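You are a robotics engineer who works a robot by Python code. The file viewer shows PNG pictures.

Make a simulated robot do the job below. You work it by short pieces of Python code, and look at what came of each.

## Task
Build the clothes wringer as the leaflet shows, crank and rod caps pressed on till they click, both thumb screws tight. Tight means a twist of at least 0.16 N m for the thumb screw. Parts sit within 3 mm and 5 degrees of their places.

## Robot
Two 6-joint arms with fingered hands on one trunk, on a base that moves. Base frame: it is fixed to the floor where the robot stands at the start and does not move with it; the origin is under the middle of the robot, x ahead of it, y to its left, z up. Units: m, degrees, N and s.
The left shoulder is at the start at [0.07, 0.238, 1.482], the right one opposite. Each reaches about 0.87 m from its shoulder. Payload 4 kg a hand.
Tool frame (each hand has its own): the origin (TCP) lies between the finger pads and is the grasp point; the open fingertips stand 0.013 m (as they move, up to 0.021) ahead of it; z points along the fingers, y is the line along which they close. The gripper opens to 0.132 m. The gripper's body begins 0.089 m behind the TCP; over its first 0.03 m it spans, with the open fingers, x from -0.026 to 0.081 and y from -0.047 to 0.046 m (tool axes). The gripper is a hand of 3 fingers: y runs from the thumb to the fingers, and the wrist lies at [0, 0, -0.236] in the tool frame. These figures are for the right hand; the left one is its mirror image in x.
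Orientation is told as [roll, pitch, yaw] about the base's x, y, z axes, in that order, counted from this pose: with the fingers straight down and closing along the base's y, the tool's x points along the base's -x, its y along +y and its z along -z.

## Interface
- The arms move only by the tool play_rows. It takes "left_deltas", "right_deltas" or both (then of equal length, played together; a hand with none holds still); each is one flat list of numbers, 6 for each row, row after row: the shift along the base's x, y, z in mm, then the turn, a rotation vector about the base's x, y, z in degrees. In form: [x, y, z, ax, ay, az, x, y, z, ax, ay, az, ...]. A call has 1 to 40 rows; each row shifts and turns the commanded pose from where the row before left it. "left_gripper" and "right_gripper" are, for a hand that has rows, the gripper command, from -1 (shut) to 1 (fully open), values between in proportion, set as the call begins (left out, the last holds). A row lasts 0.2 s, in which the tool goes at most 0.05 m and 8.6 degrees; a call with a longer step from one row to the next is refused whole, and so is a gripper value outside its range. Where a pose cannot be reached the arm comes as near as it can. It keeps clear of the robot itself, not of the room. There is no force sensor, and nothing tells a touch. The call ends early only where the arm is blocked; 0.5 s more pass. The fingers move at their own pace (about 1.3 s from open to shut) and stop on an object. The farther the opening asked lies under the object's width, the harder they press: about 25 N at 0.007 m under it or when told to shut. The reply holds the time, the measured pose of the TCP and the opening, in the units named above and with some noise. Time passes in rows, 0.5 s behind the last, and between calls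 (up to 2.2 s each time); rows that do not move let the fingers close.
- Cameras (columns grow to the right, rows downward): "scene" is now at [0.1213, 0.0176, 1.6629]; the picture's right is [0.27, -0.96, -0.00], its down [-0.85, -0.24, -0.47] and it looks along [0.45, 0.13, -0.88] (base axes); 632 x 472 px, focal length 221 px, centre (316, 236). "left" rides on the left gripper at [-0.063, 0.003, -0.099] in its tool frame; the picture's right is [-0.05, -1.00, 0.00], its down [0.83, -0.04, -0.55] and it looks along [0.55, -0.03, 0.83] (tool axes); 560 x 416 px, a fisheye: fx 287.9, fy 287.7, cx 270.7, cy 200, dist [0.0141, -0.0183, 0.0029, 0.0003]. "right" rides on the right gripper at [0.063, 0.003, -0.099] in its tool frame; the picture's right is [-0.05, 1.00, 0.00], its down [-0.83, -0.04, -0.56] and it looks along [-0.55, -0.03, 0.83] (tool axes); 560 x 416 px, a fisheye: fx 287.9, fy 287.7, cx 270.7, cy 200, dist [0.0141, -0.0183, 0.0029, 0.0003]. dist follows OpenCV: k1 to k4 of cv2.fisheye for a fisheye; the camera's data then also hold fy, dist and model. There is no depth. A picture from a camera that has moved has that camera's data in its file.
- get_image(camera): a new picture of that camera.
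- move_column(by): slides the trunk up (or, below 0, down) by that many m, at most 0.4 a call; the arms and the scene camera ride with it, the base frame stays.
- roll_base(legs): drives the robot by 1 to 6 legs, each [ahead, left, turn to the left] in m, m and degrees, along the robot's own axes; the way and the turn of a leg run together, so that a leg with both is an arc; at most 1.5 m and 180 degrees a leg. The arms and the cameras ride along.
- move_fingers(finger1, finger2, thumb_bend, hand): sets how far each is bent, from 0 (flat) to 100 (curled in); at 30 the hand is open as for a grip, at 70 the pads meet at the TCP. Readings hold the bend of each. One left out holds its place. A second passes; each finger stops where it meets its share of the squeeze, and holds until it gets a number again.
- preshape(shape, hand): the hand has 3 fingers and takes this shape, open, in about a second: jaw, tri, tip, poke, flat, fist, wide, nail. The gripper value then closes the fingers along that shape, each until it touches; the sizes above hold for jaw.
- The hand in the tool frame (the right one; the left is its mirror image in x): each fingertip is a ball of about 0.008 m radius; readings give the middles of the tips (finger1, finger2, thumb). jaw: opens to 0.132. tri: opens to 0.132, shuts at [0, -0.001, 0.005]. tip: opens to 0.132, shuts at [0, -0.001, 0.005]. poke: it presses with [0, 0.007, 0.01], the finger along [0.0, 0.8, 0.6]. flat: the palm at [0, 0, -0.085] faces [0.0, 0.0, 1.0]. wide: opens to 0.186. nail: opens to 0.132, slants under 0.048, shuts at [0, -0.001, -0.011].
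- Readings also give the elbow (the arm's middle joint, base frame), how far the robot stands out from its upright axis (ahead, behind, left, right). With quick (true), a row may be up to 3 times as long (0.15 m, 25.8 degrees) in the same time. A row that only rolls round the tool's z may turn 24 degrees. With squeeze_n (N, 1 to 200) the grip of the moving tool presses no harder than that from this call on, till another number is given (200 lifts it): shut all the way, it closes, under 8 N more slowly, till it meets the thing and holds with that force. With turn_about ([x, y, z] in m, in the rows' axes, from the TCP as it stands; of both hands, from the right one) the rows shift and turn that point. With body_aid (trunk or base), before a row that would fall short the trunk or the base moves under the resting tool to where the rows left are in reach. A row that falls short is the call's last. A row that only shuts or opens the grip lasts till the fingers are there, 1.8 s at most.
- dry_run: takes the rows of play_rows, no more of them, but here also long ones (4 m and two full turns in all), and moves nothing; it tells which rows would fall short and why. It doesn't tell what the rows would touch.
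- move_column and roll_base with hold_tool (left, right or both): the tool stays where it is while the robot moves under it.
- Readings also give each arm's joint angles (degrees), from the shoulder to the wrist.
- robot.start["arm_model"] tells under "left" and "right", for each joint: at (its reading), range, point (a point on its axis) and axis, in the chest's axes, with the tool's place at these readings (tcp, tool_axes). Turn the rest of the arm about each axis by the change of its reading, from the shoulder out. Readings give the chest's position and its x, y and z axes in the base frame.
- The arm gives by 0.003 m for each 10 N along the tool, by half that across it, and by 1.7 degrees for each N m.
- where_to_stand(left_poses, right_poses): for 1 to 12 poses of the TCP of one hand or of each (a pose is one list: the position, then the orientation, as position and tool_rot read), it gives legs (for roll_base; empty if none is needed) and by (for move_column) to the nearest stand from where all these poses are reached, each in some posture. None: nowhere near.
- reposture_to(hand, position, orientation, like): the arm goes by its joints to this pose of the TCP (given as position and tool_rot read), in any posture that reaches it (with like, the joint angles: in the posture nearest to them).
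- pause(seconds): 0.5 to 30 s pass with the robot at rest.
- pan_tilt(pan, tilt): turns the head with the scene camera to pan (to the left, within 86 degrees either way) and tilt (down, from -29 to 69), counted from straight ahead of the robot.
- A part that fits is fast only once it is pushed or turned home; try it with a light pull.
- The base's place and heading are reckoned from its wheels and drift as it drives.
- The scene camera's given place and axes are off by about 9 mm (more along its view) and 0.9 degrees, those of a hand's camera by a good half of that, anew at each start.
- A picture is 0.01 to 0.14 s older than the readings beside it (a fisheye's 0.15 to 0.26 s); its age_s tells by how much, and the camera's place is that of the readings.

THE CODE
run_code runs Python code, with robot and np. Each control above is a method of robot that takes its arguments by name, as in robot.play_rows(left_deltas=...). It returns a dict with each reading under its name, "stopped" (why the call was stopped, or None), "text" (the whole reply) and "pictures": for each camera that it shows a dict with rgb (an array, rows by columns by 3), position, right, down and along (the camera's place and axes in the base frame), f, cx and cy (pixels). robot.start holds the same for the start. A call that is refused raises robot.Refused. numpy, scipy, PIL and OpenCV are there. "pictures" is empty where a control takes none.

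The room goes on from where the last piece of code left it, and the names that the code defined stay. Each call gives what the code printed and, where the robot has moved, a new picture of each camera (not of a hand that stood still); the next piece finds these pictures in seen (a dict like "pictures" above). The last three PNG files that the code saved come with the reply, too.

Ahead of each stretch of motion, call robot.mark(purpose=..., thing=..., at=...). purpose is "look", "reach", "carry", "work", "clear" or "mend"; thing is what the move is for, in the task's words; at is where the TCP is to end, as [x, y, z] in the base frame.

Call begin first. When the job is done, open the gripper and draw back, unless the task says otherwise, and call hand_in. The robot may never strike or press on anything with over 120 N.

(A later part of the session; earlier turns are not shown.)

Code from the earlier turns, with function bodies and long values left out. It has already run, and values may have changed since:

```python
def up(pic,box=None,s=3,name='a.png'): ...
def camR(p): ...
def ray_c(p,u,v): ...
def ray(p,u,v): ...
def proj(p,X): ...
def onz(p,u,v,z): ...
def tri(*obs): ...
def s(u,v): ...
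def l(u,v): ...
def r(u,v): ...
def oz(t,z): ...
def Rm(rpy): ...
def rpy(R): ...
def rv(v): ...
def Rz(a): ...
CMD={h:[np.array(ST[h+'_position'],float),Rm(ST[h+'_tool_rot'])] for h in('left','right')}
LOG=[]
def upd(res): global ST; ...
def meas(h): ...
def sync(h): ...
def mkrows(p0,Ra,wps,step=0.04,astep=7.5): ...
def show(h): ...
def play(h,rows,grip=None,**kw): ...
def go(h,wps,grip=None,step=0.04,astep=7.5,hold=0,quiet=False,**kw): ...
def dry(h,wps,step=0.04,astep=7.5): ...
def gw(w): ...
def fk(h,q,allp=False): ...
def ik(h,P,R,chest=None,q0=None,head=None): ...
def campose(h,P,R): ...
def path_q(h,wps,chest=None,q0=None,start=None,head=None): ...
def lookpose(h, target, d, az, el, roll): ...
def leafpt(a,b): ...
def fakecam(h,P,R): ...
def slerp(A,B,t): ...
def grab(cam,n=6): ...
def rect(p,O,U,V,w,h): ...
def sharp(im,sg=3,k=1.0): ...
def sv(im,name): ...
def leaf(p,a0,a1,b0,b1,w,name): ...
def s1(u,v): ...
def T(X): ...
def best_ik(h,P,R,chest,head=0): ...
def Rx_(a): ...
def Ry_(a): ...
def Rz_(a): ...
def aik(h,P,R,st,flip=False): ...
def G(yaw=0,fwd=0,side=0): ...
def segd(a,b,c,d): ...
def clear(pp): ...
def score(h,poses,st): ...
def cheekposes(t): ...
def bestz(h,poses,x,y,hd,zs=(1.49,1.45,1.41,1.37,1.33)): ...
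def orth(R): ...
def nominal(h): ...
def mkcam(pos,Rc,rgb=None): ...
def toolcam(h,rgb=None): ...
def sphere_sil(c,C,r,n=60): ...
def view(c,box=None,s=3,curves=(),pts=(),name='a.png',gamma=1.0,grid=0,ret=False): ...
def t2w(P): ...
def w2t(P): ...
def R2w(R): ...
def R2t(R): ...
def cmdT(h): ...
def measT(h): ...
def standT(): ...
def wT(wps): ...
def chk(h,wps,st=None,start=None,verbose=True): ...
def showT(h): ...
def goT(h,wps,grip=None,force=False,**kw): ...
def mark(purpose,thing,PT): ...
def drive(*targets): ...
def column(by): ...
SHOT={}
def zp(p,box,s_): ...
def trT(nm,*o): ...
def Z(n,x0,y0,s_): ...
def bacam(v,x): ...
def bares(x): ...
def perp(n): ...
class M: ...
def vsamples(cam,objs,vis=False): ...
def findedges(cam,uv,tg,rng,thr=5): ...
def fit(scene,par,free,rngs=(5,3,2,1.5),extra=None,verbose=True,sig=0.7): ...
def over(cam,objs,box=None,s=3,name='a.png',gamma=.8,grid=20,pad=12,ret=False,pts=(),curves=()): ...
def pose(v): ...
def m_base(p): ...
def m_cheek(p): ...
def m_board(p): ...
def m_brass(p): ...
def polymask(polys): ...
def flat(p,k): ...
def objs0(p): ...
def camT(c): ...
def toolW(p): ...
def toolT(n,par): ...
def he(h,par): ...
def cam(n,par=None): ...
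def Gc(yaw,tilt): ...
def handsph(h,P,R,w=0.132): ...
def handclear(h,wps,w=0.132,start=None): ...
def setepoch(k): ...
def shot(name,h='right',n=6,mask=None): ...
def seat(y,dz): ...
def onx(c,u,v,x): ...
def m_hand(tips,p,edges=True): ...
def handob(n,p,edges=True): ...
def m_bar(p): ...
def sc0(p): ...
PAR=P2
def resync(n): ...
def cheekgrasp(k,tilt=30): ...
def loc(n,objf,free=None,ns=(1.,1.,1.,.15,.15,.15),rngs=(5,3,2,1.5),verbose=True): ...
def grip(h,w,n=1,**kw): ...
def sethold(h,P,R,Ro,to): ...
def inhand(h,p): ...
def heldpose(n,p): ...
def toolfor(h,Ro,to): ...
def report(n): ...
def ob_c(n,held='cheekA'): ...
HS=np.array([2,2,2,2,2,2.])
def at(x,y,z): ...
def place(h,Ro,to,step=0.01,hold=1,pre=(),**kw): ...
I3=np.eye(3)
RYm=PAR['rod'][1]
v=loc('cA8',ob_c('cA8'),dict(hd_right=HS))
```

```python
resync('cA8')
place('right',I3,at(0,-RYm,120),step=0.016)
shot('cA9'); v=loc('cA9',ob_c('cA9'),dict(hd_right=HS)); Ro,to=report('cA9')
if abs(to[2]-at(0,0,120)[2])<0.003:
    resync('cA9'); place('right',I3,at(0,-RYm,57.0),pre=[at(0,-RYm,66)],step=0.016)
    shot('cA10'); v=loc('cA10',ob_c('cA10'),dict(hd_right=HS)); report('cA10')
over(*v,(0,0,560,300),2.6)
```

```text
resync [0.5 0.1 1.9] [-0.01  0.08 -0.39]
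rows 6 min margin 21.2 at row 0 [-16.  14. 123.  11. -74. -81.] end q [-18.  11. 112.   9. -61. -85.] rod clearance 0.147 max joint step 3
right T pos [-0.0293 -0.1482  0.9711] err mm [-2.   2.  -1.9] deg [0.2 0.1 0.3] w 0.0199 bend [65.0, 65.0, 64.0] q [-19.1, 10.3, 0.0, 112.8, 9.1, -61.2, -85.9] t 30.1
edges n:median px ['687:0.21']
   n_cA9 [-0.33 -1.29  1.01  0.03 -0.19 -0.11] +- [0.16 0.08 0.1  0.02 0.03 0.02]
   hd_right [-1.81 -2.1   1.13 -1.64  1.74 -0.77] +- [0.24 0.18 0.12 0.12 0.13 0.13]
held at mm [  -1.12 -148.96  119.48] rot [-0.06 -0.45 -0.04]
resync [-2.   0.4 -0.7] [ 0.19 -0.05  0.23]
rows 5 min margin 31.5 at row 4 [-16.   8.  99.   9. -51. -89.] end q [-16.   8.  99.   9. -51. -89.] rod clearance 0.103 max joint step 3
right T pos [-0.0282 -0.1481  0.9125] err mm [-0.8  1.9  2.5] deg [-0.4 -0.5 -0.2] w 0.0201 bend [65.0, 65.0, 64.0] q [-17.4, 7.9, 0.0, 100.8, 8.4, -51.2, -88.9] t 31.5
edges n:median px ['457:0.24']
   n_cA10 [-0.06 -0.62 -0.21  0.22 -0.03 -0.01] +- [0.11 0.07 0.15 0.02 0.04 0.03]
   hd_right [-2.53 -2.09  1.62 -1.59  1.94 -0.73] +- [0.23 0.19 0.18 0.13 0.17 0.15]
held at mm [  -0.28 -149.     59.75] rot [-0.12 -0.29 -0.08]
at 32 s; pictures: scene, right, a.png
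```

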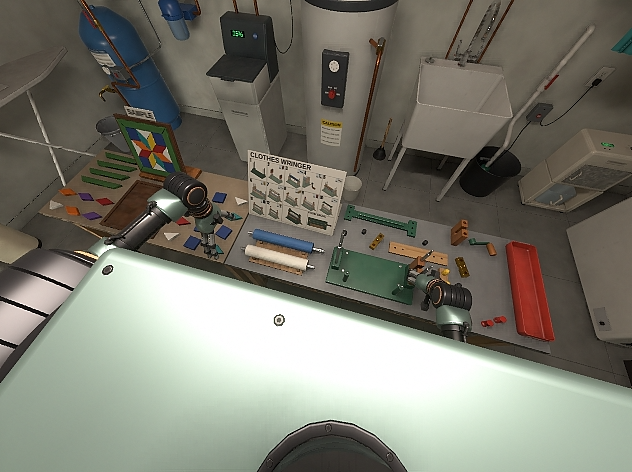

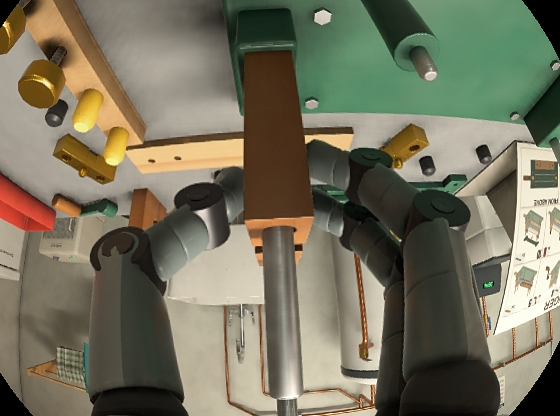

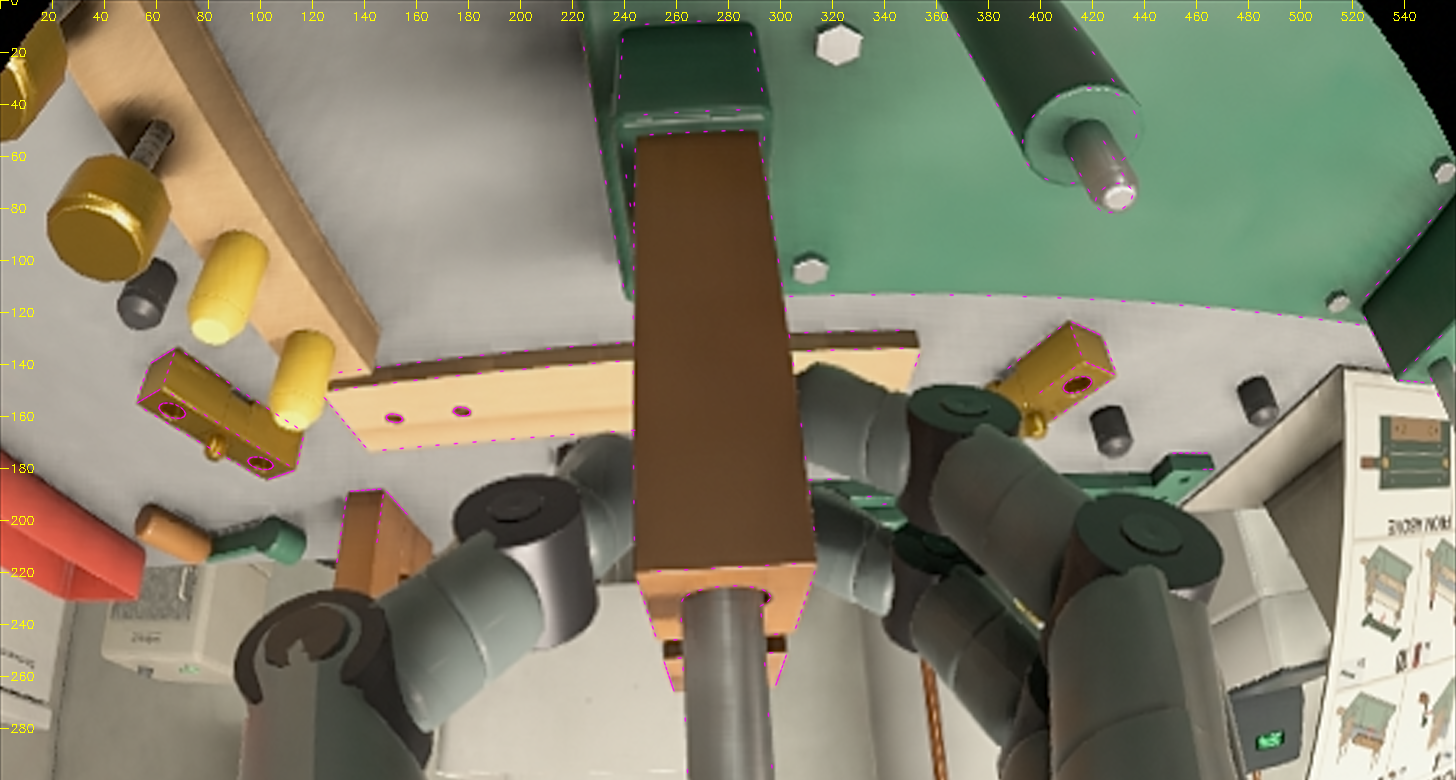

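```python
def go2(wl,wr,gl=None,gr=None,hold=0,step=0.04,astep=8.3,force=False,**kw):
    for h,w in(('left',wl),('right',wr)):
        m,cl,j=chk(h,w)
        if not force and (m<0 or cl<0 or j>45): raise RuntimeError('path not ok '+h)
    rl=mkrows(*CMD['left'],wT(wl),step,astep)[0]; rr=mkrows(*CMD['right'],wT(wr),step,astep)[0]; n=max(len(rl),len(rr))+hold
    rl+=[[0]*6]*(n-len(rl)); rr+=[[0]*6]*(n-len(rr)); assert n<=40
    a=dict(left_deltas=[float(x) for r_ in rl for x in r_],right_deltas=[float(x) for r_ in rr for x in r_])
    if gl is not None: a['left_gripper']=float(gl)
    if gr is not None: a['right_gripper']=float(gr)
    res=upd(robot.play_rows(**a,**kw))
    for h,rows in(('left',rl),('right',rr)):
        for r_ in rows: CMD[h][0]=CMD[h][0]+np.array(r_[:3])/1000; CMD[h][1]=rv(r_[3:])@CMD[h][1]
        showT(h)
    if res.get('stopped'): print(res['text'])
    return res
P_,R_c=cmdT('right')
goT('right',[(P_+[0,0,-0.002],R_c)])
shot('cA11'); v=loc('cA11',ob_c('cA11'),dict(hd_right=HS)); report('cA11')
mark('clear','side cheek',P_+[-0.05,0,0.03])
grip('right',0.055)
PgB,RgB=cheekgrasp('cheekB'); st=standT()
for dz in(-.12,-.14,-.16,-.18): print(dz,aik('right',PgB,RgB,(st[0],st[1],st[2],st[3]+dz))[:2])
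P_,R_c=cmdT('right')
wr=[(P_+[-0.065,0,0.035],R_c),((-0.085,-0.25,0.98),RgB),((0.03,-0.33,1.03),RgB),(PgB+[-0.012,0,0.19],RgB)]
Pl,Rl=cmdT('left'); wl=[((-0.08,0.53,1.05),G(0)),((-0.05,0.52,1.07),G(-75))]
chk('right',wr); handclear('right',wr,0.055); chk('left',wl)
```

```text
rows 1 min margin 31.4 at row 0 [-16.   8.  99.   9. -51. -89.] end q [-16.   8.  99.   9. -51. -89.] rod clearance 0.102 max joint step 0
right T pos [-0.0281 -0.1481  0.9121] err mm [-0.7  1.8  4.1] deg [-0.2 -0.6 -0.1] w 0.0206 bend [65.0, 65.0, 64.0] q [-17.4, 8.0, 0.0, 100.7, 8.5, -50.8, -88.9] t 32.0
edges n:median px ['454:0.23']
   n_cA11 [ 0.16 -0.81 -0.6  -0.03 -0.07 -0.22] +- [0.11 0.09 0.16 0.02 0.04 0.03]
   hd_right [-2.74 -2.17  1.75 -1.5   2.17 -0.73] +- [0.23 0.2  0.18 0.13 0.17 0.14]
held at mm [  -0.24 -148.49   59.76] rot [-0.2  -0.2  -0.16]
right T pos [-0.0268 -0.148   0.9059] err mm [ 0.6  2.  -2.1] deg [-0.3 -0.1 -0.1] w 0.0549 bend [54.0, 54.0, 53.0] q [-17.1, 7.8, 0.0, 99.7, 8.5, -50.6, -89.1] t 33.4
tips [[0.0116, 0.0356, 0.0049], [-0.0115, 0.0352, 0.0048], [0.0004, -0.0364, 0.005]]
-0.12 (None, np.float64(-2.518304689984679))
-0.14 (array([  45.623 ,   22.1196,   27.1464,   28.7784,  -47.6701, -115.8099]), np.float64(5.14638486965702))
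-0.16 (array([  42.4888,   22.9808,   36.1125,   27.9395,  -53.0633, -112.1842]), np.float64(14.112451624737453))
-0.18 (array([  40.8556,   23.7929,   42.3339,   27.5622,  -57.3451, -109.7435]), np.float64(20.333854653148812))
rows 14 min margin 28.3 at row 3 [-30.  30. 116.  18. -53. -74.] end q [  37.   25.   51.   28.  -61. -107.] rod clearance 0.139 max joint step 14
hand-rod clearance (np.float64(0.0218), 8, array([-0.04 , -0.15 ,  0.915]))
rows 23 min margin -6.8 at row 1 [ -11.   46.  111.   45.  -94. -179.] end q [   5.   36.  105.   38. -107.   24.] rod clearance 0.415 max joint step 353
at 33 s; pictures: scene, right
```

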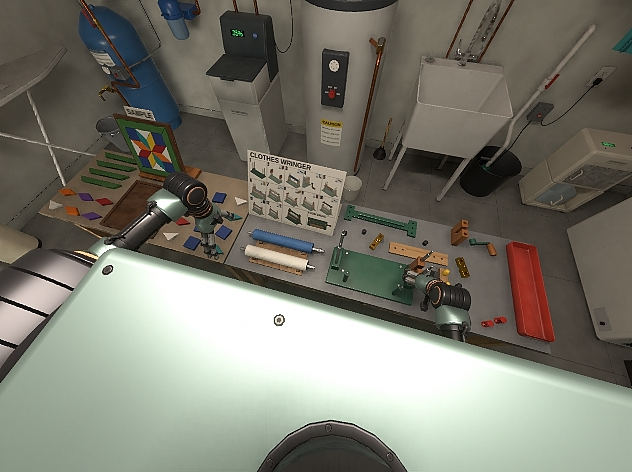

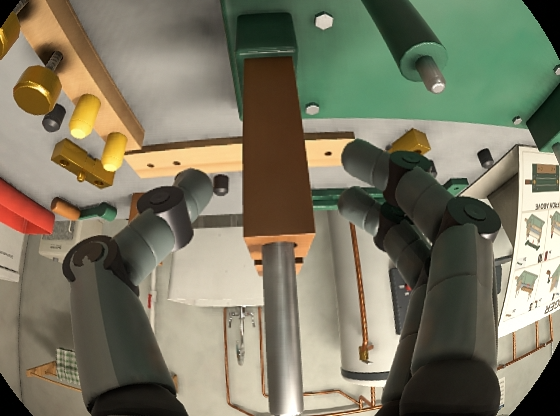

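```python
PAR['chR']=np.array([0,-RYm,59.5,0,0,0.])
def free6(p,k): R,t=pose(p[k]); return R,t+[0,0,p['zt']/1000]
def objs1(p):
    o=objs0(p); o[1]=(o[1][0],*free6(p,'chR')); return o
shot('cA12'); v=loc('cA12',objs1,dict(chR=np.array([1,1,2,1,1,1.]))); over(*v,(200,0,340,120),8)
resync('cA12')
P_,R_c=cmdT('right')
wr=[(P_+[-0.065,0,0.035],R_c),((-0.085,-0.25,0.98),RgB),((0.03,-0.33,1.03),RgB),(PgB+[-0.012,0,0.21],RgB)]
wl=[((-0.08,0.53,1.05),G(180)),((-0.05,0.52,1.08),G(262))]
mark('reach','side cheek',PgB)
go2(wl,wr)
shot('cB0')
column(-0.165)
```

```text
edges n:median px ['435:0.26']
   n_cA12 [-0.72 -1.03 -0.11  0.11 -0.25 -0.03] +- [0.11 0.07 0.16 0.03 0.04 0.03]
   chR [  -0.39 -148.98   59.75   -0.06   -0.23   -0.06] +- [0.24 0.2  0.2  0.13 0.16 0.14]
resync [ 0.2  1.3 -2.1] [-0.09 -0.35 -0.1 ]
rows 23 min margin 6.7 at row 22 [   5.   37.  106.   39. -108.    1.] end q [   5.   37.  106.   39. -108.    1.] rod clearance 0.415 max joint step 7
rows 14 min margin 28.4 at row 3 [-30.  30. 116.  18. -53. -74.] end q [  36.   26.   55.   28.  -64. -105.] rod clearance 0.138 max joint step 13
left T pos [-0.0438  0.518   1.0807] err mm [ 6.2 -2.   0.7] deg [ 0.1  0.5 -0.2] w 0.132 bend [30.0, 30.0, 30.0] q [4.9, 38.2, 0.0, 107.0, 40.3, -108.4, 2.3] t 38.5
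right T pos [ 0.2176 -0.3372  1.066 ] err mm [0.2 4.1 1.1] deg [ 0.   0.7 -0.1] w 0.055 bend [54.0, 54.0, 53.0] q [34.4, 26.0, 0.0, 58.7, 28.1, -66.9, -103.8] t 38.5
column -0.165 -0.165
left T pos [-0.0421  0.5195  0.9164] err mm [ 7.9 -0.5  1.4] deg [ 0.1  0.5 -0.2] w 0.132 bend [30.0, 30.0, 30.0] q [4.8, 38.1, 0.0, 107.0, 40.2, -108.4, 2.2] t 41.0
right T pos [ 0.2166 -0.3371  0.9018] err mm [-0.7  4.2  1.9] deg [ 0.   0.7 -0.1] w 0.055 bend [54.0, 54.0, 53.0] q [34.4, 26.0, 0.0, 58.7, 28.1, -66.9, -103.8] t 41.0
at 41 s; pictures: scene, right, left, a.png
```

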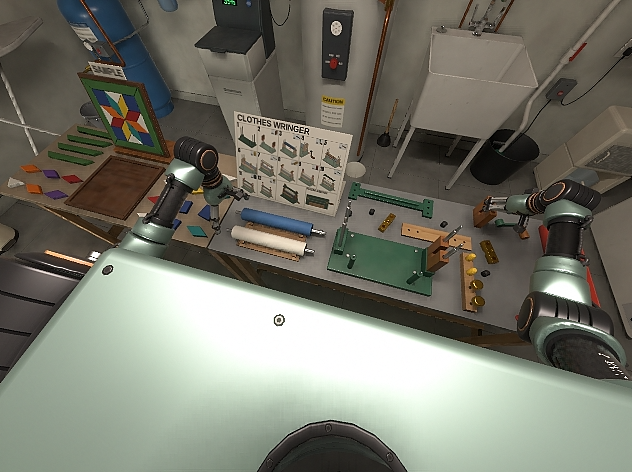

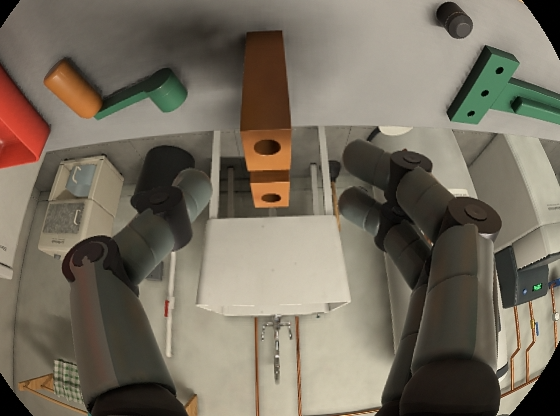

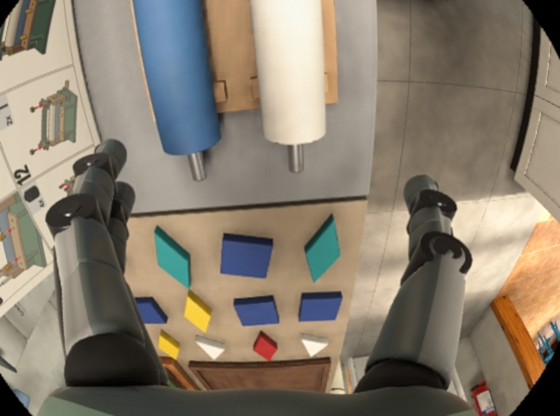

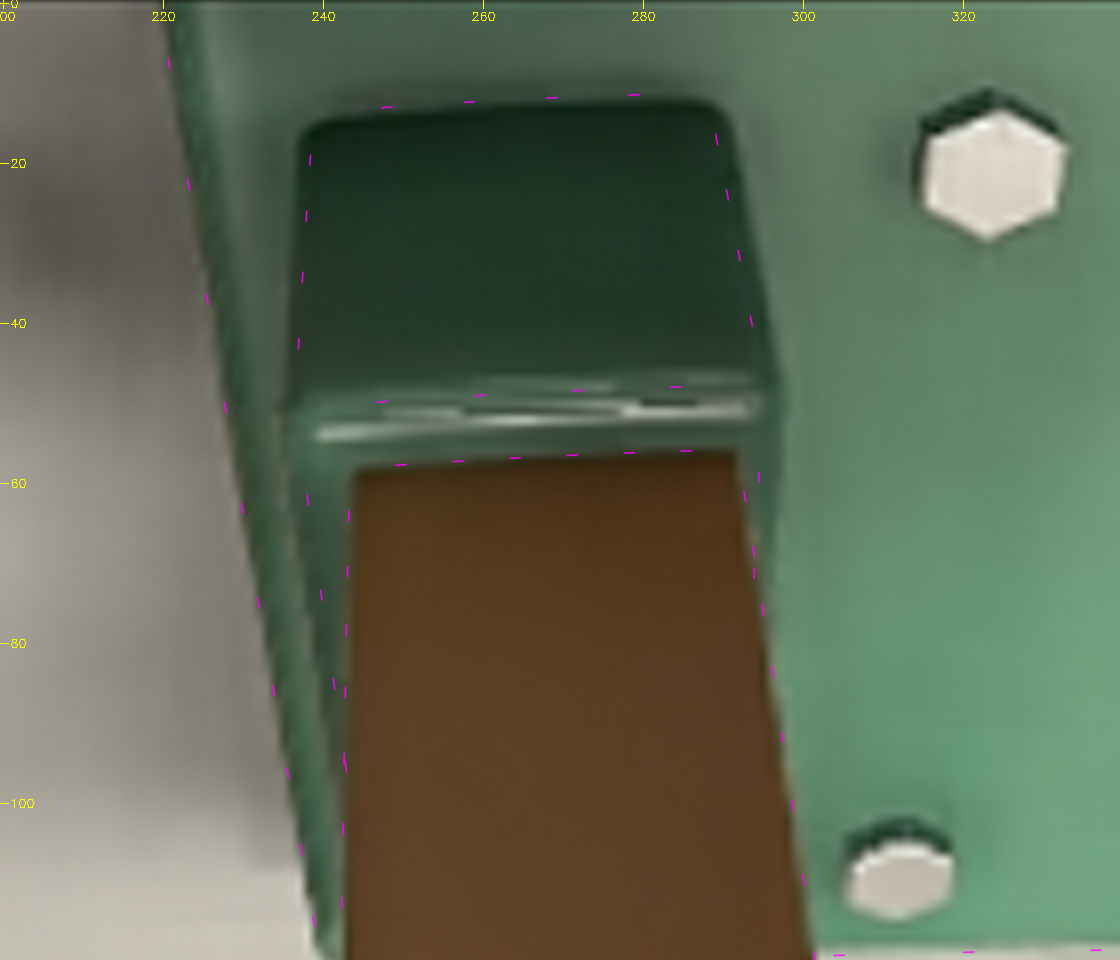

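```python
shot('cB1'); shot('L4','left')
PAR['ped']=np.array([45.3,14.8,57.5])
v=loc('cB1',objs1,dict(cheekB=np.array([3,3,1.5]))); over(*v,(0,0,560,300),2.6,'a.png')
view(cam('cB1'),(35,45,205,130),8,grid=10,name='b.png',gamma=.8)
```

```text
edges n:median px ['254:0.17']
   n_cB1 [-0.27 -0.25 -0.73  0.05  0.01 -0.05] +- [0.42 0.44 0.21 0.08 0.09 0.1 ]
   cheekB [ 256.57 -340.9    -0.15] +- [0.44 0.39 0.15]
at 41 s; pictures: a.png, b.png
```

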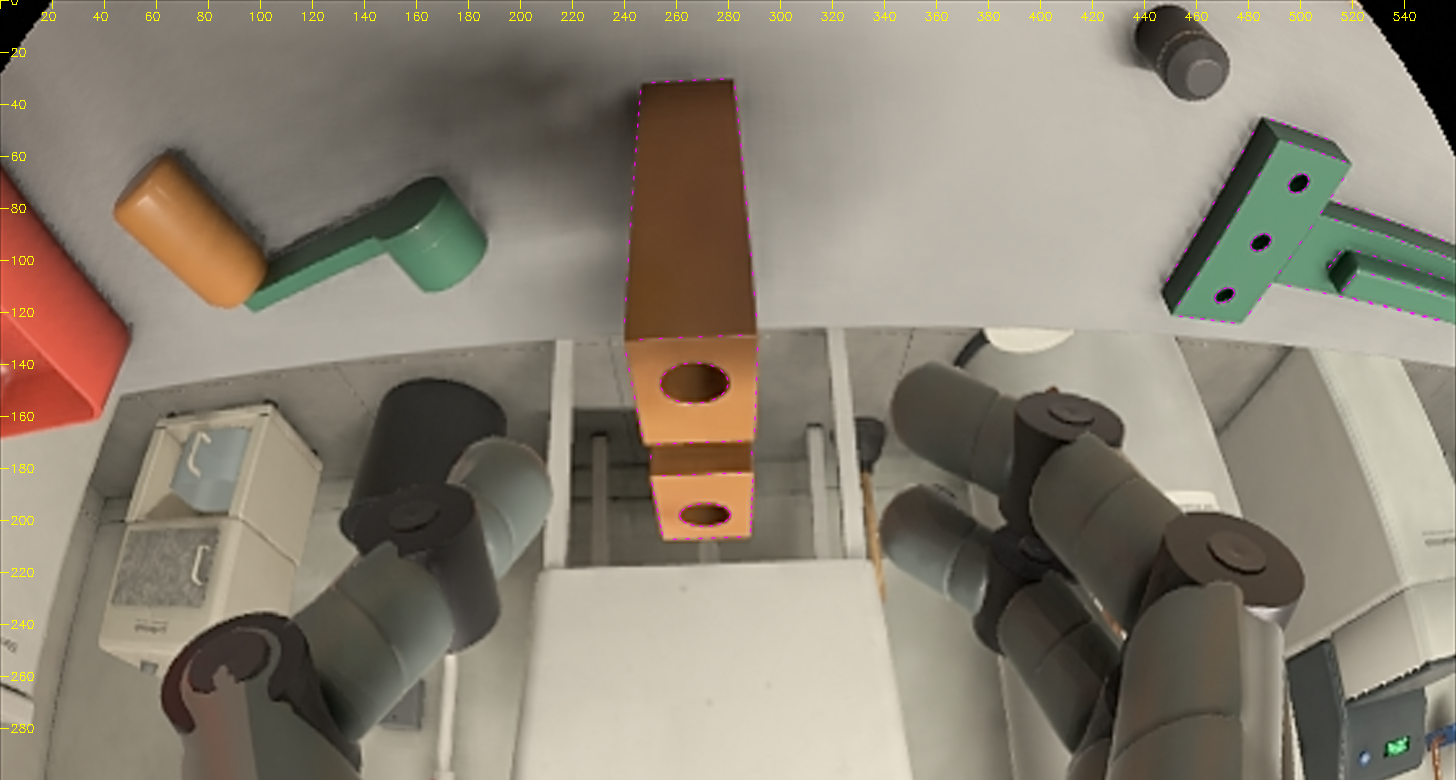

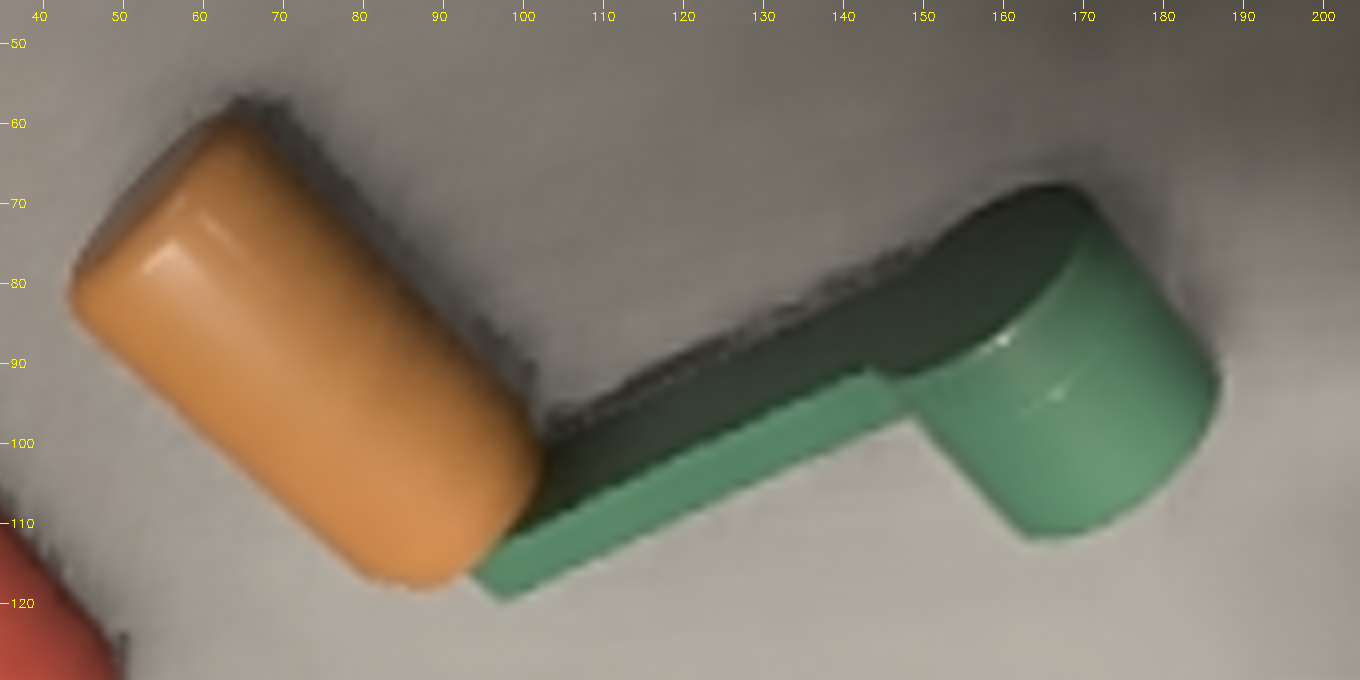

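```python
resync('cB1'); Pg,Rg=cheekgrasp('cheekB'); Pg=Pg+[0,-0.0003,0]
goT('right',[(Pg+[0,0,0.02],Rg),(Pg,Rg)],step=0.02,hold=1)
shot('cB2'); v=loc('cB2',objs1,dict(cheekB=np.array([1,1,.5])))
P,R=toolT('cB2',PAR); Ro,to=flat(PAR,'cheekB'); e=Ro.T@(P+.005*R[:,2]-to)*1000; print('ball centre in cheek frame',e,rpy(Ro.T@R))
resync('cB2')
if abs(e[1]+.3)>1.0:
    Pg,Rg=cheekgrasp('cheekB'); goT('right',[(Pg+[0,-0.0003,0],Rg)])
sethold('right',*cmdT('right'),*flat(PAR,'cheekB'))
grip('right',None,squeeze_n=20)
mark('carry','side cheek',seat(.1496,0)[0])
column(0.165)
```

```text
resync [-1.8  4.   0.7] [-0.16  0.62 -0.05]
rows 2 min margin 15.8 at row 1 [  42.   23.   38.   28.  -54. -111.] end q [  42.   23.   38.   28.  -54. -111.] rod clearance 0.107 max joint step 6
right T pos [ 0.23   -0.3401  0.8578] err mm [0.5 1.  2.9] deg [-0.2 -0.1  0.1] w 0.055 bend [54.0, 54.0, 53.0] q [39.0, 23.4, 0.0, 43.8, 27.5, -56.4, -109.5] t 42.7
edges n:median px ['211:0.16']
   n_cB2 [ 0.49 -0.3  -1.49  0.04 -0.03 -0.04] +- [0.41 0.39 0.1  0.06 0.08 0.11]
   cheekB [ 256.6  -340.9    -0.24] +- [0.44 0.39 0.15]
ball centre in cheek frame [-23.3679   0.3048  70.5568] [ -0.2264 -30.1869   0.2155]
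resync [0.9 1.  0.5] [-0.13 -0.24  0.01]
right T pos [ 0.2299 -0.34    0.8577] err mm [-0.8  0.5  2.2] deg [0.1 0.1 0.1] w 0.0214 bend [64.0, 64.0, 63.0] q [38.9, 23.4, 0.0, 43.8, 27.5, -56.4, -109.5] t 44.6
tips [[0.0119, 0.0184, 0.0065], [-0.012, 0.0177, 0.0057], [0.0, -0.0213, 0.0036]]
column 0.165 0.165
left T pos [-0.0441  0.5197  1.0797] err mm [ 5.9 -0.3 -0.3] deg [ 0.1  0.5 -0.2] w 0.132 bend [30.0, 30.0, 30.0] q [4.6, 38.1, 0.0, 107.0, 40.2, -108.1, 2.2] t 47.1
right T pos [ 0.2315 -0.3393  1.02  ] err mm [ 0.8  1.1 -0.5] deg [ 0.   0.3 -0. ] w 0.0207 bend [64.0, 64.0, 64.0] q [39.0, 23.3, 0.0, 43.5, 27.5, -56.3, -109.6] t 47.1
at 47 s; pictures: scene, right, left
```

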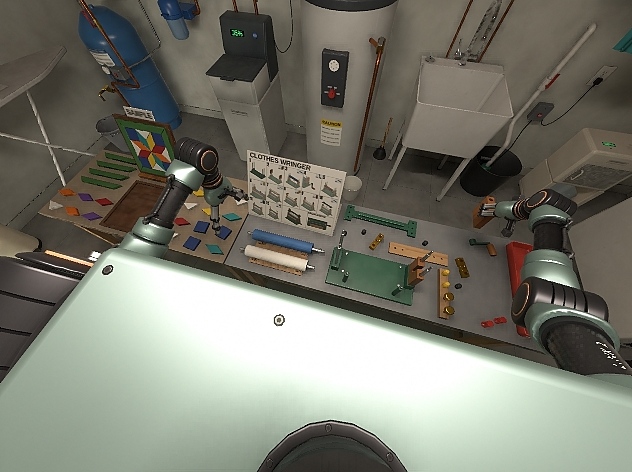

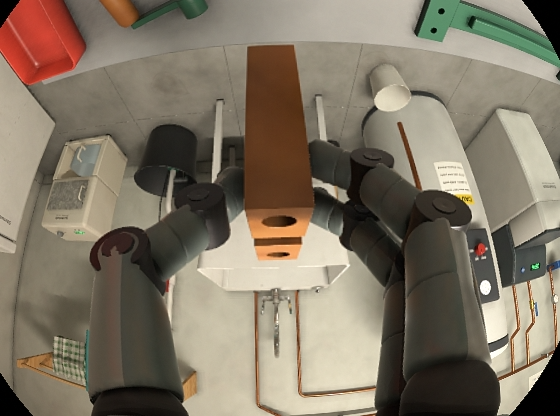

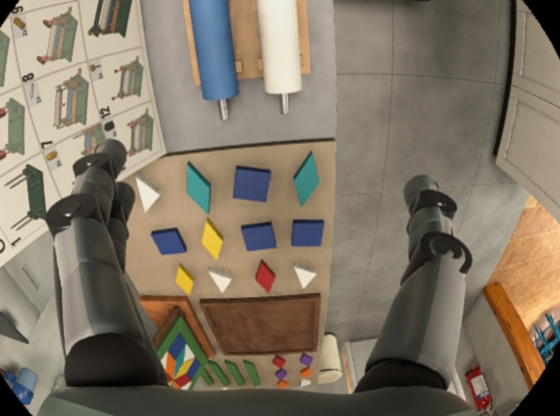

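```python
def ob_cB(n):
    def f(p):
        o=objs1(p); o[2]=(o[2][0],*heldpose(n,p)); return o
    return f
shot('cB3'); v=loc('cB3',ob_cB('cB3'),dict(hd_right=HS),rngs=(8,5,3,2,1.5)); report('cB3'); resync('cB3')
drive((-0.485,0.40,0.5))
shot('cB4'); v=loc('cB4',ob_cB('cB4'),dict(hd_right=HS),ns=(4,4,1,.15,.15,.5),rngs=(8,5,3,2,1.5)); report('cB4'); over(*v,(0,0,560,300),2.6)
```

```text
edges n:median px ['255:0.14']
   n_cB3 [-1.09  0.43 -0.24  0.09  0.13 -0.07] +- [0.65 0.67 0.79 0.11 0.13 0.09]
   hd_right [-2.46 -0.9  -0.96 -0.95  1.82 -1.19] +- [0.22 0.17 0.1  0.11 0.1  0.13]
held at mm [ 254.12 -340.69  162.5 ] rot [-0.95  2.17 -1.5 ]
resync [ 0.1  1.2 -1.4] [-0.07  0.35 -0.06]
legs [[-0.011  0.279 -0.225]] stand [-0.479   0.3967  0.2251  1.492 ]
left T pos [-0.0574  0.7972  1.0805] err mm [-2.5  4.9  0.5] deg [-0.   0.5  0.5] w 0.132 bend [30.0, 30.0, 30.0] q [4.7, 38.2, 0.0, 107.0, 40.3, -108.2, 2.2] t 49.7
right T pos [ 0.2214 -0.0624  1.0215] err mm [2.6 7.1 2.4] deg [-0.1 -0.3  0.7] w 0.0206 bend [64.0, 65.0, 64.0] q [39.1, 23.3, 0.0, 43.6, 27.5, -56.4, -109.5] t 49.7
edges n:median px ['305:0.14']
   n_cB4 [-3.57 -0.56  0.19  0.05  0.04 -0.23] +- [0.6  0.76 0.35 0.13 0.14 0.09]
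   hd_right [-2.53 -0.71 -0.99 -0.82  1.85 -1.04] +- [0.22 0.16 0.1  0.11 0.1  0.13]
held at mm [240.84 -63.26 165.1 ] rot [-0.84  1.98 -1.35]
at 50 s; pictures: scene, right, left, a.png
```

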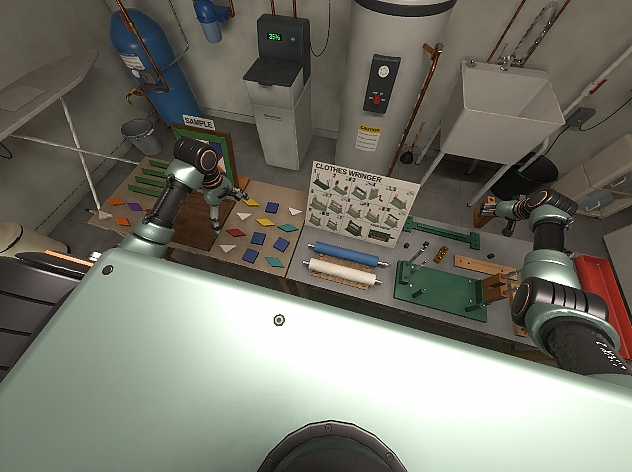

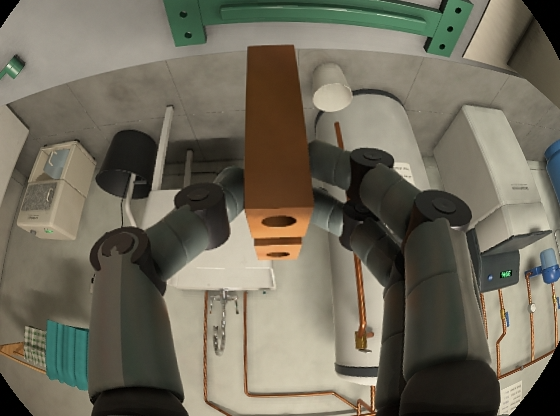

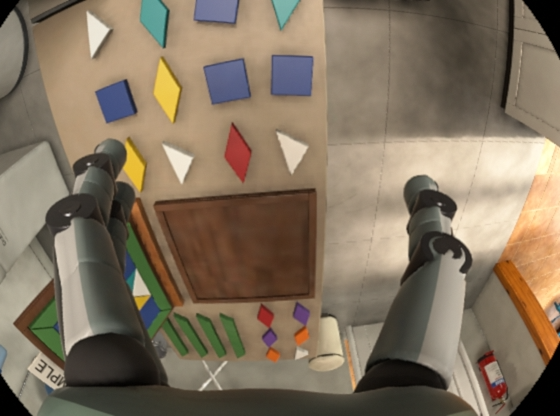

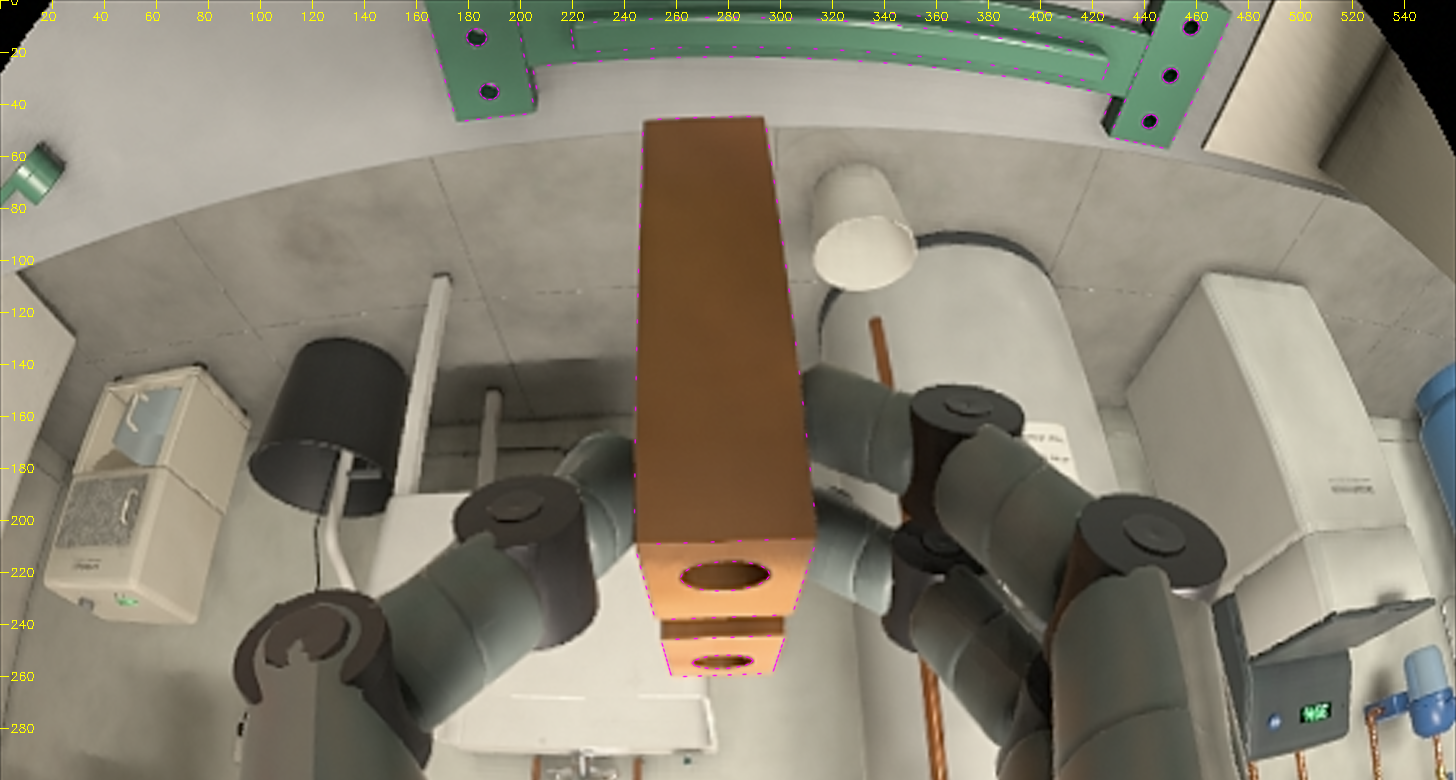

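```python
resync('cB4')
Pi,Ri=toolfor('right',I3,at(0,RYm,247)); P_,R_c=cmdT('right')
wps=[((0.15,0.0,1.085),slerp(R_c,Ri,.5)),((0.05,0.095,Pi[2]+.014),Ri),(Pi+[0.012,-0.008,0.008],Ri),(Pi,Ri,0.012)]
handclear('right',wps,0.025)
goT('right',wps,step=0.035,hold=1)
def locep(n,objf,free=None,rngs=(8,5,3,2,1.5),es=(6,6,.6)):
    k=SHOT[n]['epoch']; fr={'ep%d'%k:np.array(es)}; fr.update(free or {})
    v=loc(n,objf,fr,ns=(.8,.8,1.,.12,.12,.12),rngs=rngs); setepoch(k); return v
shot('cB5'); v=locep('cB5',ob_cB('cB5'),dict(hd_right=HS)); report('cB5'); over(*v,(0,0,560,300),2.6)
```

```text
resync [-3.2  6.7  2.6] [ 0.03 -0.22  0.51]
hand-rod clearance (np.float64(0.0626), 5, array([-0.026,  0.149,  1.103]))
rows 11 min margin 13.9 at row 10 [-10.   6. 130.   6. -87. -86.] end q [-10.   6. 130.   6. -87. -86.] rod clearance 0.206 max joint step 14
right T pos [-0.0229  0.1509  1.1036] err mm [2.9 1.8 0.9] deg [ 0.1 -0.1  0.2] w 0.0206 bend [64.0, 65.0, 64.0] q [-10.9, 6.9, 0.0, 130.8, 5.9, -87.4, -85.7] t 53.4
edges n:median px ['744:0.20']
   n_cB5 [-0.07 -0.02 -0.32  0.17 -0.19 -0.02] +- [0.79 0.79 0.33 0.04 0.04 0.12]
   ep2 [-4.1  -0.95 -0.31] +- [0.88 0.81 0.12]
   hd_right [-3.06 -0.76 -1.34 -0.87  2.37 -1.05] +- [0.24 0.17 0.1  0.11 0.1  0.13]
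held at mm [  0.03 150.82 247.34] rot [ 0.11  0.2  -0.2 ]
at 53 s; pictures: scene, right, a.png
```

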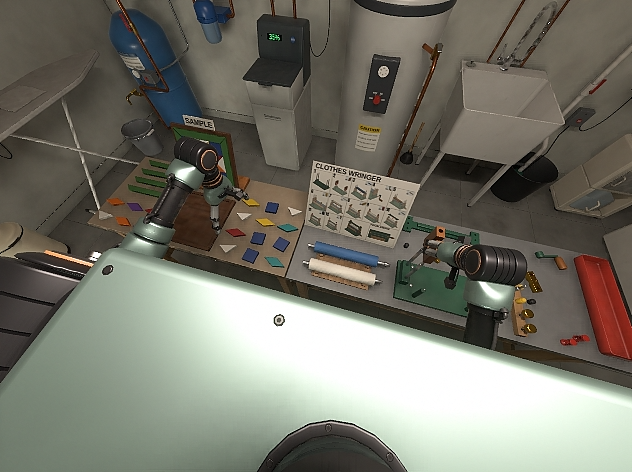

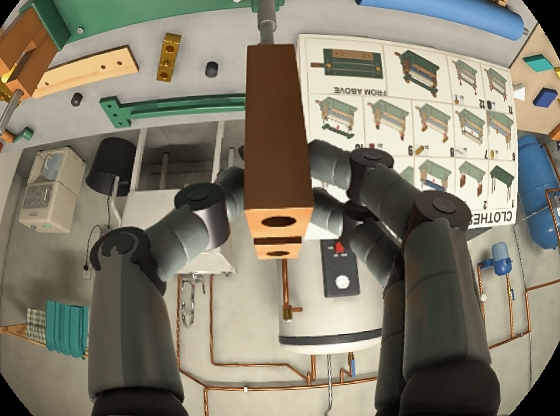

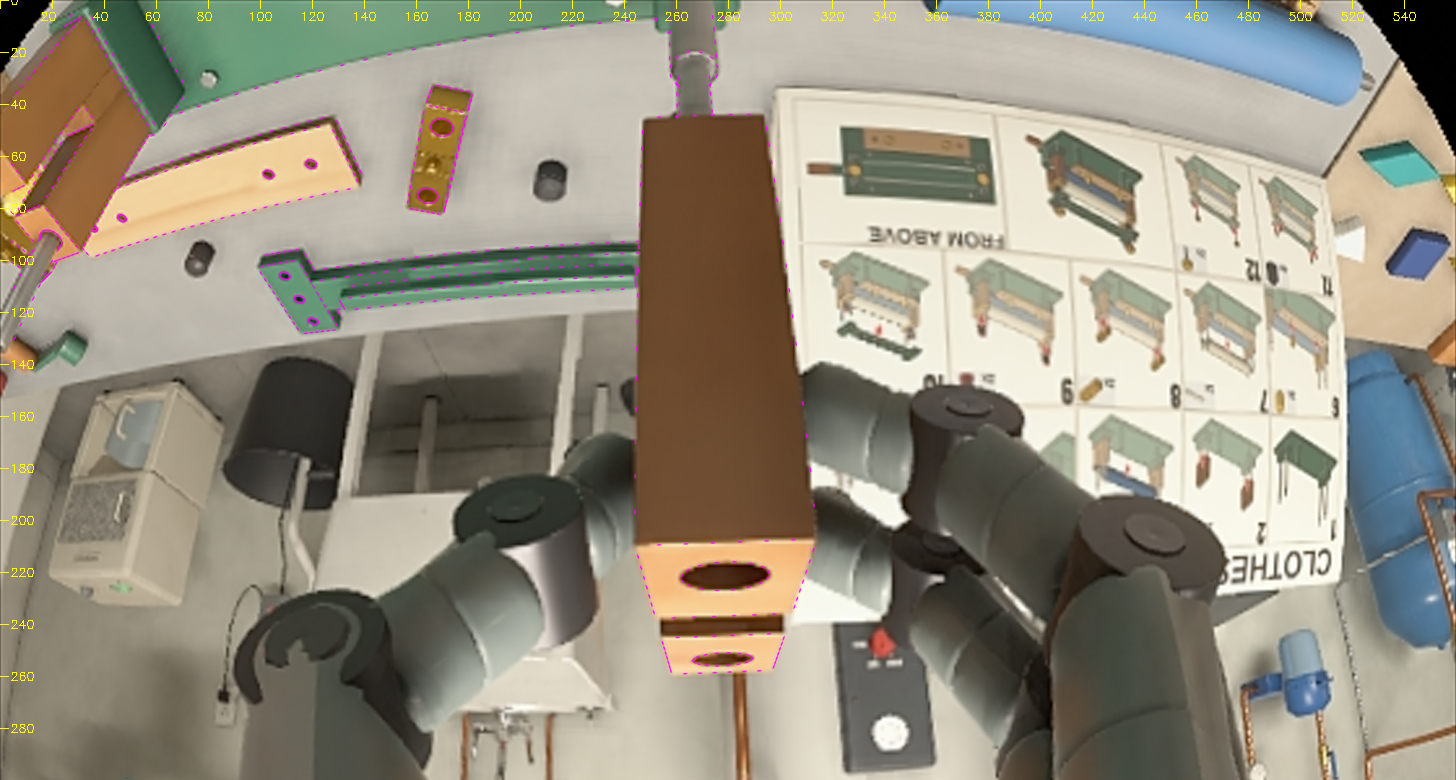

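```python
CNT=[0]
def insert(h,obf,x,y,stages,Ro=np.eye(3),tol=3.0,hs=None,last=None,verbose=False):
    """stages: (z, step[, z at which the sideways correction is to be done]); stops if a stage is not reached"""
    for sg_ in stages:
        z,step=sg_[:2]
        place(h,Ro,at(x,y,z),step=step,pre=[at(x,y,sg_[2])] if len(sg_)>2 else [])
        CNT[0]+=1; n='i%d'%CNT[0]; shot(n,h); old=PAR['hd_'+h].copy()
        v=loc(n,obf(n),{'hd_'+h:HS if hs is None else hs},ns=(1.3,1.3,1.3,.15,.15,.2),verbose=verbose); R_o,to=report(n); print('   ',n,'slip',np.round(PAR['hd_'+h]-old,1),'n',np.round(PAR['n_'+n],1))
        if abs(to[2]-at(x,y,z)[2])*1000>tol: print('STAGE NOT REACHED'); return v,n,False
        resync(n)
    return v,n,True
resync('cB5')
v,n,ok=insert('right',ob_cB,0,RYm,[(214,.01,240),(199,.005,212),(120,.016),(59.5,.016,68)])
over(*v,(0,0,560,300),2.6)
```

```text
resync [2.7 2.9 0.6] [ 0.25 -0.26  0.11]
rows 4 min margin 15.2 at row 0 [-11.   6. 129.   6. -85. -87.] end q [-12.   5. 125.   5. -80. -88.] rod clearance 0.228 max joint step 2
right T pos [-0.0273  0.1466  1.0697] err mm [-1.3 -2.5 -0.1] deg [-0.1  0.5  0.2] w 0.0202 bend [65.0, 65.0, 64.0] q [-13.6, 7.6, 0.0, 126.6, 6.5, -80.6, -86.2] t 54.8
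held at mm [ -1.5  147.28 213.18] rot [0.08 0.3  0.32]
    i1 slip [-0. -0.  0. -0.  0.  0.] n [-0.  -0.4 -0.5  0.2 -0.1  0.1]
resync [-0.3 -2.8 -0.7] [0.02 0.3  0.31]
rows 4 min margin 18.9 at row 0 [-13.   5. 125.   5. -80. -88.] end q [-13.   5. 123.   5. -77. -88.] rod clearance 0.215 max joint step 1
right T pos [-0.0247  0.1511  1.0582] err mm [1.2 2.  3.4] deg [-0.6 -0.7 -0.4] w 0.0203 bend [66.0, 66.0, 64.0] q [-14.3, 5.1, 0.0, 124.9, 4.1, -77.3, -87.6] t 56.1
held at mm [  1.19 150.46 204.96] rot [ 0.01 -0.95  0.31]
    i2 slip [-0.5 -0.4 -0.2  0.5 -0.1  0.5] n [-0.8  0.2  2.   0.1 -0.2  0.1]
STAGE NOT REACHED
at 56 s; pictures: scene, right, a.png
```

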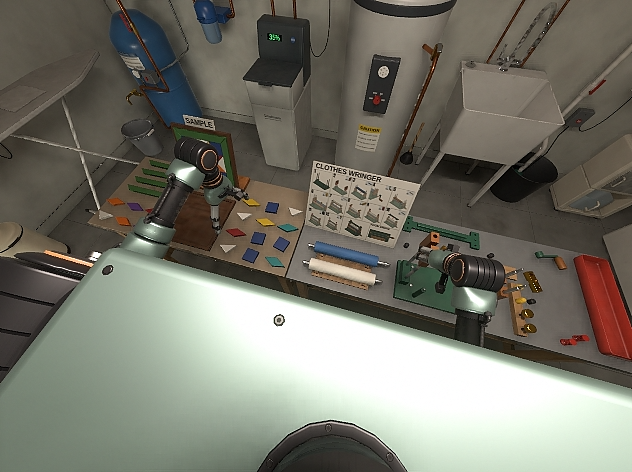

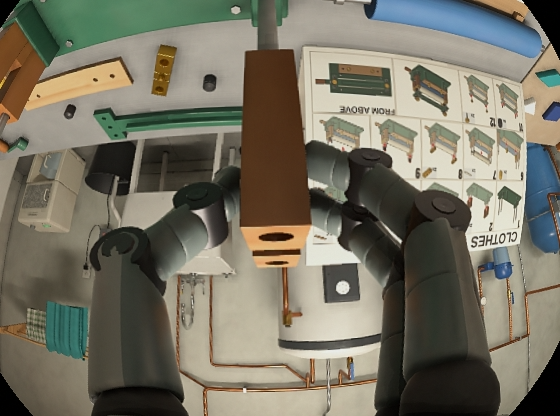

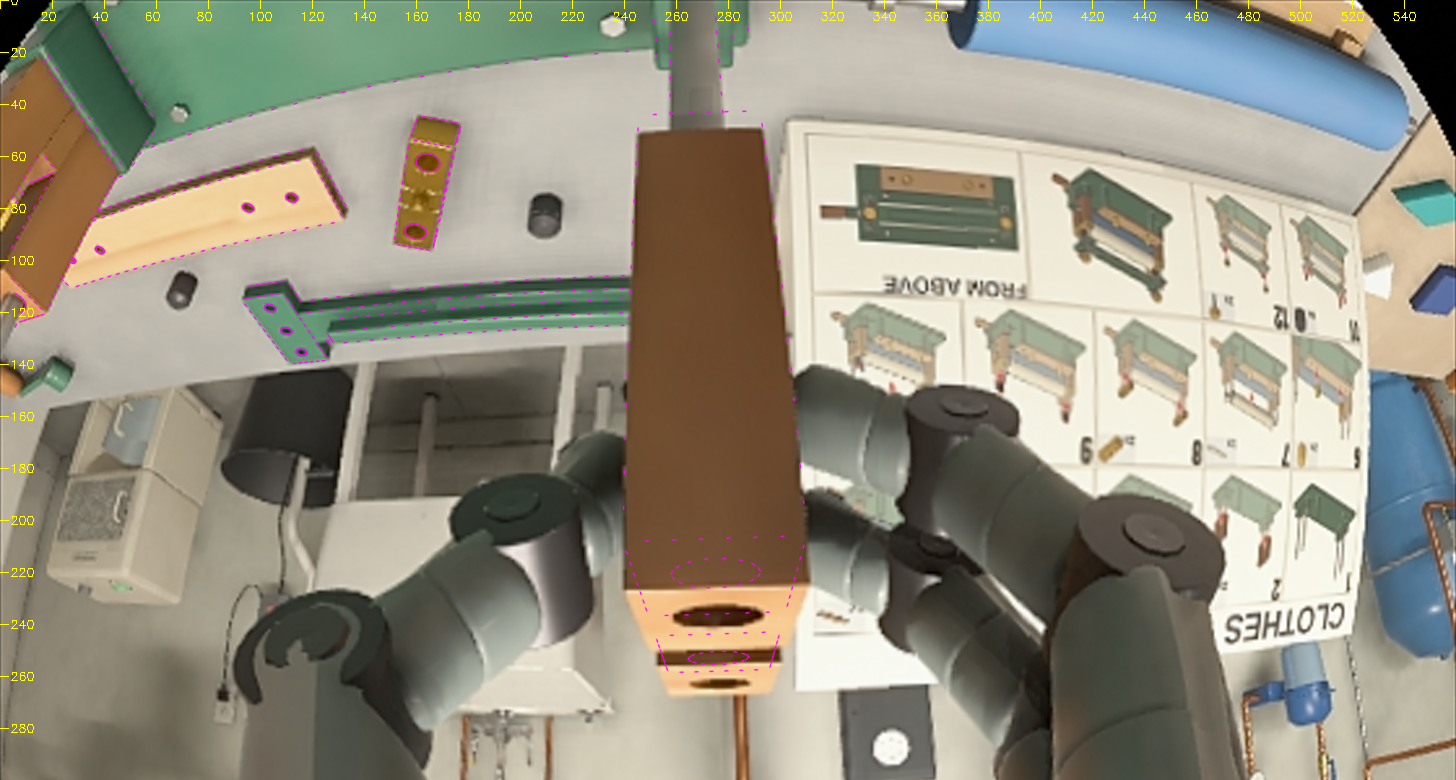

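```python
PAR['hd_right']=PAR['hd_right']+[0,0,3.5,0,0,0]
v=loc('i2',ob_cB('i2'),dict(hd_right=HS*1.5),ns=(1.5,1.5,1.5,.15,.15,.2),rngs=(10,7,5,3,2,1.5)); report('i2'); over(*v,(140,0,400,280),3.5)
for n in('cB5','i1','i2'):
    p=SHOT[n]; print(n,w2t(p['cmd'][0]),toolT(n,PAR)[0],p['st']['right_joint angles'],p['st']['chest position'],p['st']['chest axes'],p['st']['right_fingertips'])
for x in LOG[-12:]:
    if 'right_position' in x: print(x['time'],x['right_position'],x['right_joint angles'],x['robot x, y, heading'])
```

```text
edges n:median px ['629:0.20']
   n_i2 [-0.87  0.21  2.14  0.11 -0.19  0.09] +- [0.4  0.19 0.41 0.05 0.05 0.05]
   hd_right [-2.41 -1.22  3.47 -0.54  1.07 -0.56] +- [0.23 0.2  0.11 0.14 0.13 0.15]
held at mm [  2.08 150.42 210.14] rot [-0.09 -2.17  0.32]
cB5 [-0.0257  0.1502  1.1032] [-0.0257  0.1502  1.1032] [-10.9, 6.9, 0.0, 130.8, 5.9, -87.4, -85.7] [-0.0814, 0.2991, 1.4913] [[0.954, 0.2999, -0.0018], [-0.2999, 0.954, -0.0005], [0.0016, 0.001, 1.0]] [[0.0125, 0.0166, 0.005], [-0.0123, 0.0168, 0.0049], [0.0008, -0.0182, 0.0041]]
i1 [-0.027   0.1465  1.0691] [-0.027   0.1465  1.0691] [-13.6, 7.6, 0.0, 126.6, 6.5, -80.6, -86.2] [-0.0816, 0.299, 1.4913] [[0.954, 0.2999, -0.0017], [-0.2999, 0.954, -0.0005], [0.0014, 0.0009, 1.0]] [[0.0125, 0.0166, 0.005], [-0.0123, 0.0168, 0.0049], [0.0008, -0.0182, 0.0041]]
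i2 [-0.0259  0.1491  1.0548] [-0.0254  0.151   1.0607] [-14.3, 5.1, 0.0, 124.9, 4.1, -77.3, -87.6] [-0.0852, 0.3022, 1.4913] [[0.954, 0.2999, -0.0008], [-0.2999, 0.954, -0.001], [0.0004, 0.0012, 1.0]] [[0.0117, 0.0166, 0.0046], [-0.0123, 0.0168, 0.0035], [0.0007, -0.0196, 0.0042]]
44.6 [0.8089, -0.1993, 0.8577] [38.9, 23.4, 0.0, 43.8, 27.5, -56.4, -109.5] [0.0048, 0.0382, 17.6]
47.1 [0.8103, -0.1982, 1.02] [39.0, 23.3, 0.0, 43.5, 27.5, -56.3, -109.6] [0.0048, 0.0382, 17.6]
49.7 [0.7202, 0.0639, 1.0215] [39.1, 23.3, 0.0, 43.6, 27.5, -56.4, -109.5] [-0.0833, 0.2999, 17.1]
53.4 [0.4245, 0.1971, 1.1036] [-10.9, 6.9, 0.0, 130.8, 5.9, -87.4, -85.7] [-0.0833, 0.2998, 17.0]
54.8 [0.4245, 0.1934, 1.0697] [-13.6, 7.6, 0.0, 126.6, 6.5, -80.6, -86.2] [-0.0833, 0.2998, 17.0]
56.1 [0.4256, 0.1985, 1.0582] [-14.3, 5.1, 0.0, 124.9, 4.1, -77.3, -87.6] [-0.0833, 0.2998, 17.0]
at 56 s; pictures: a.png
```

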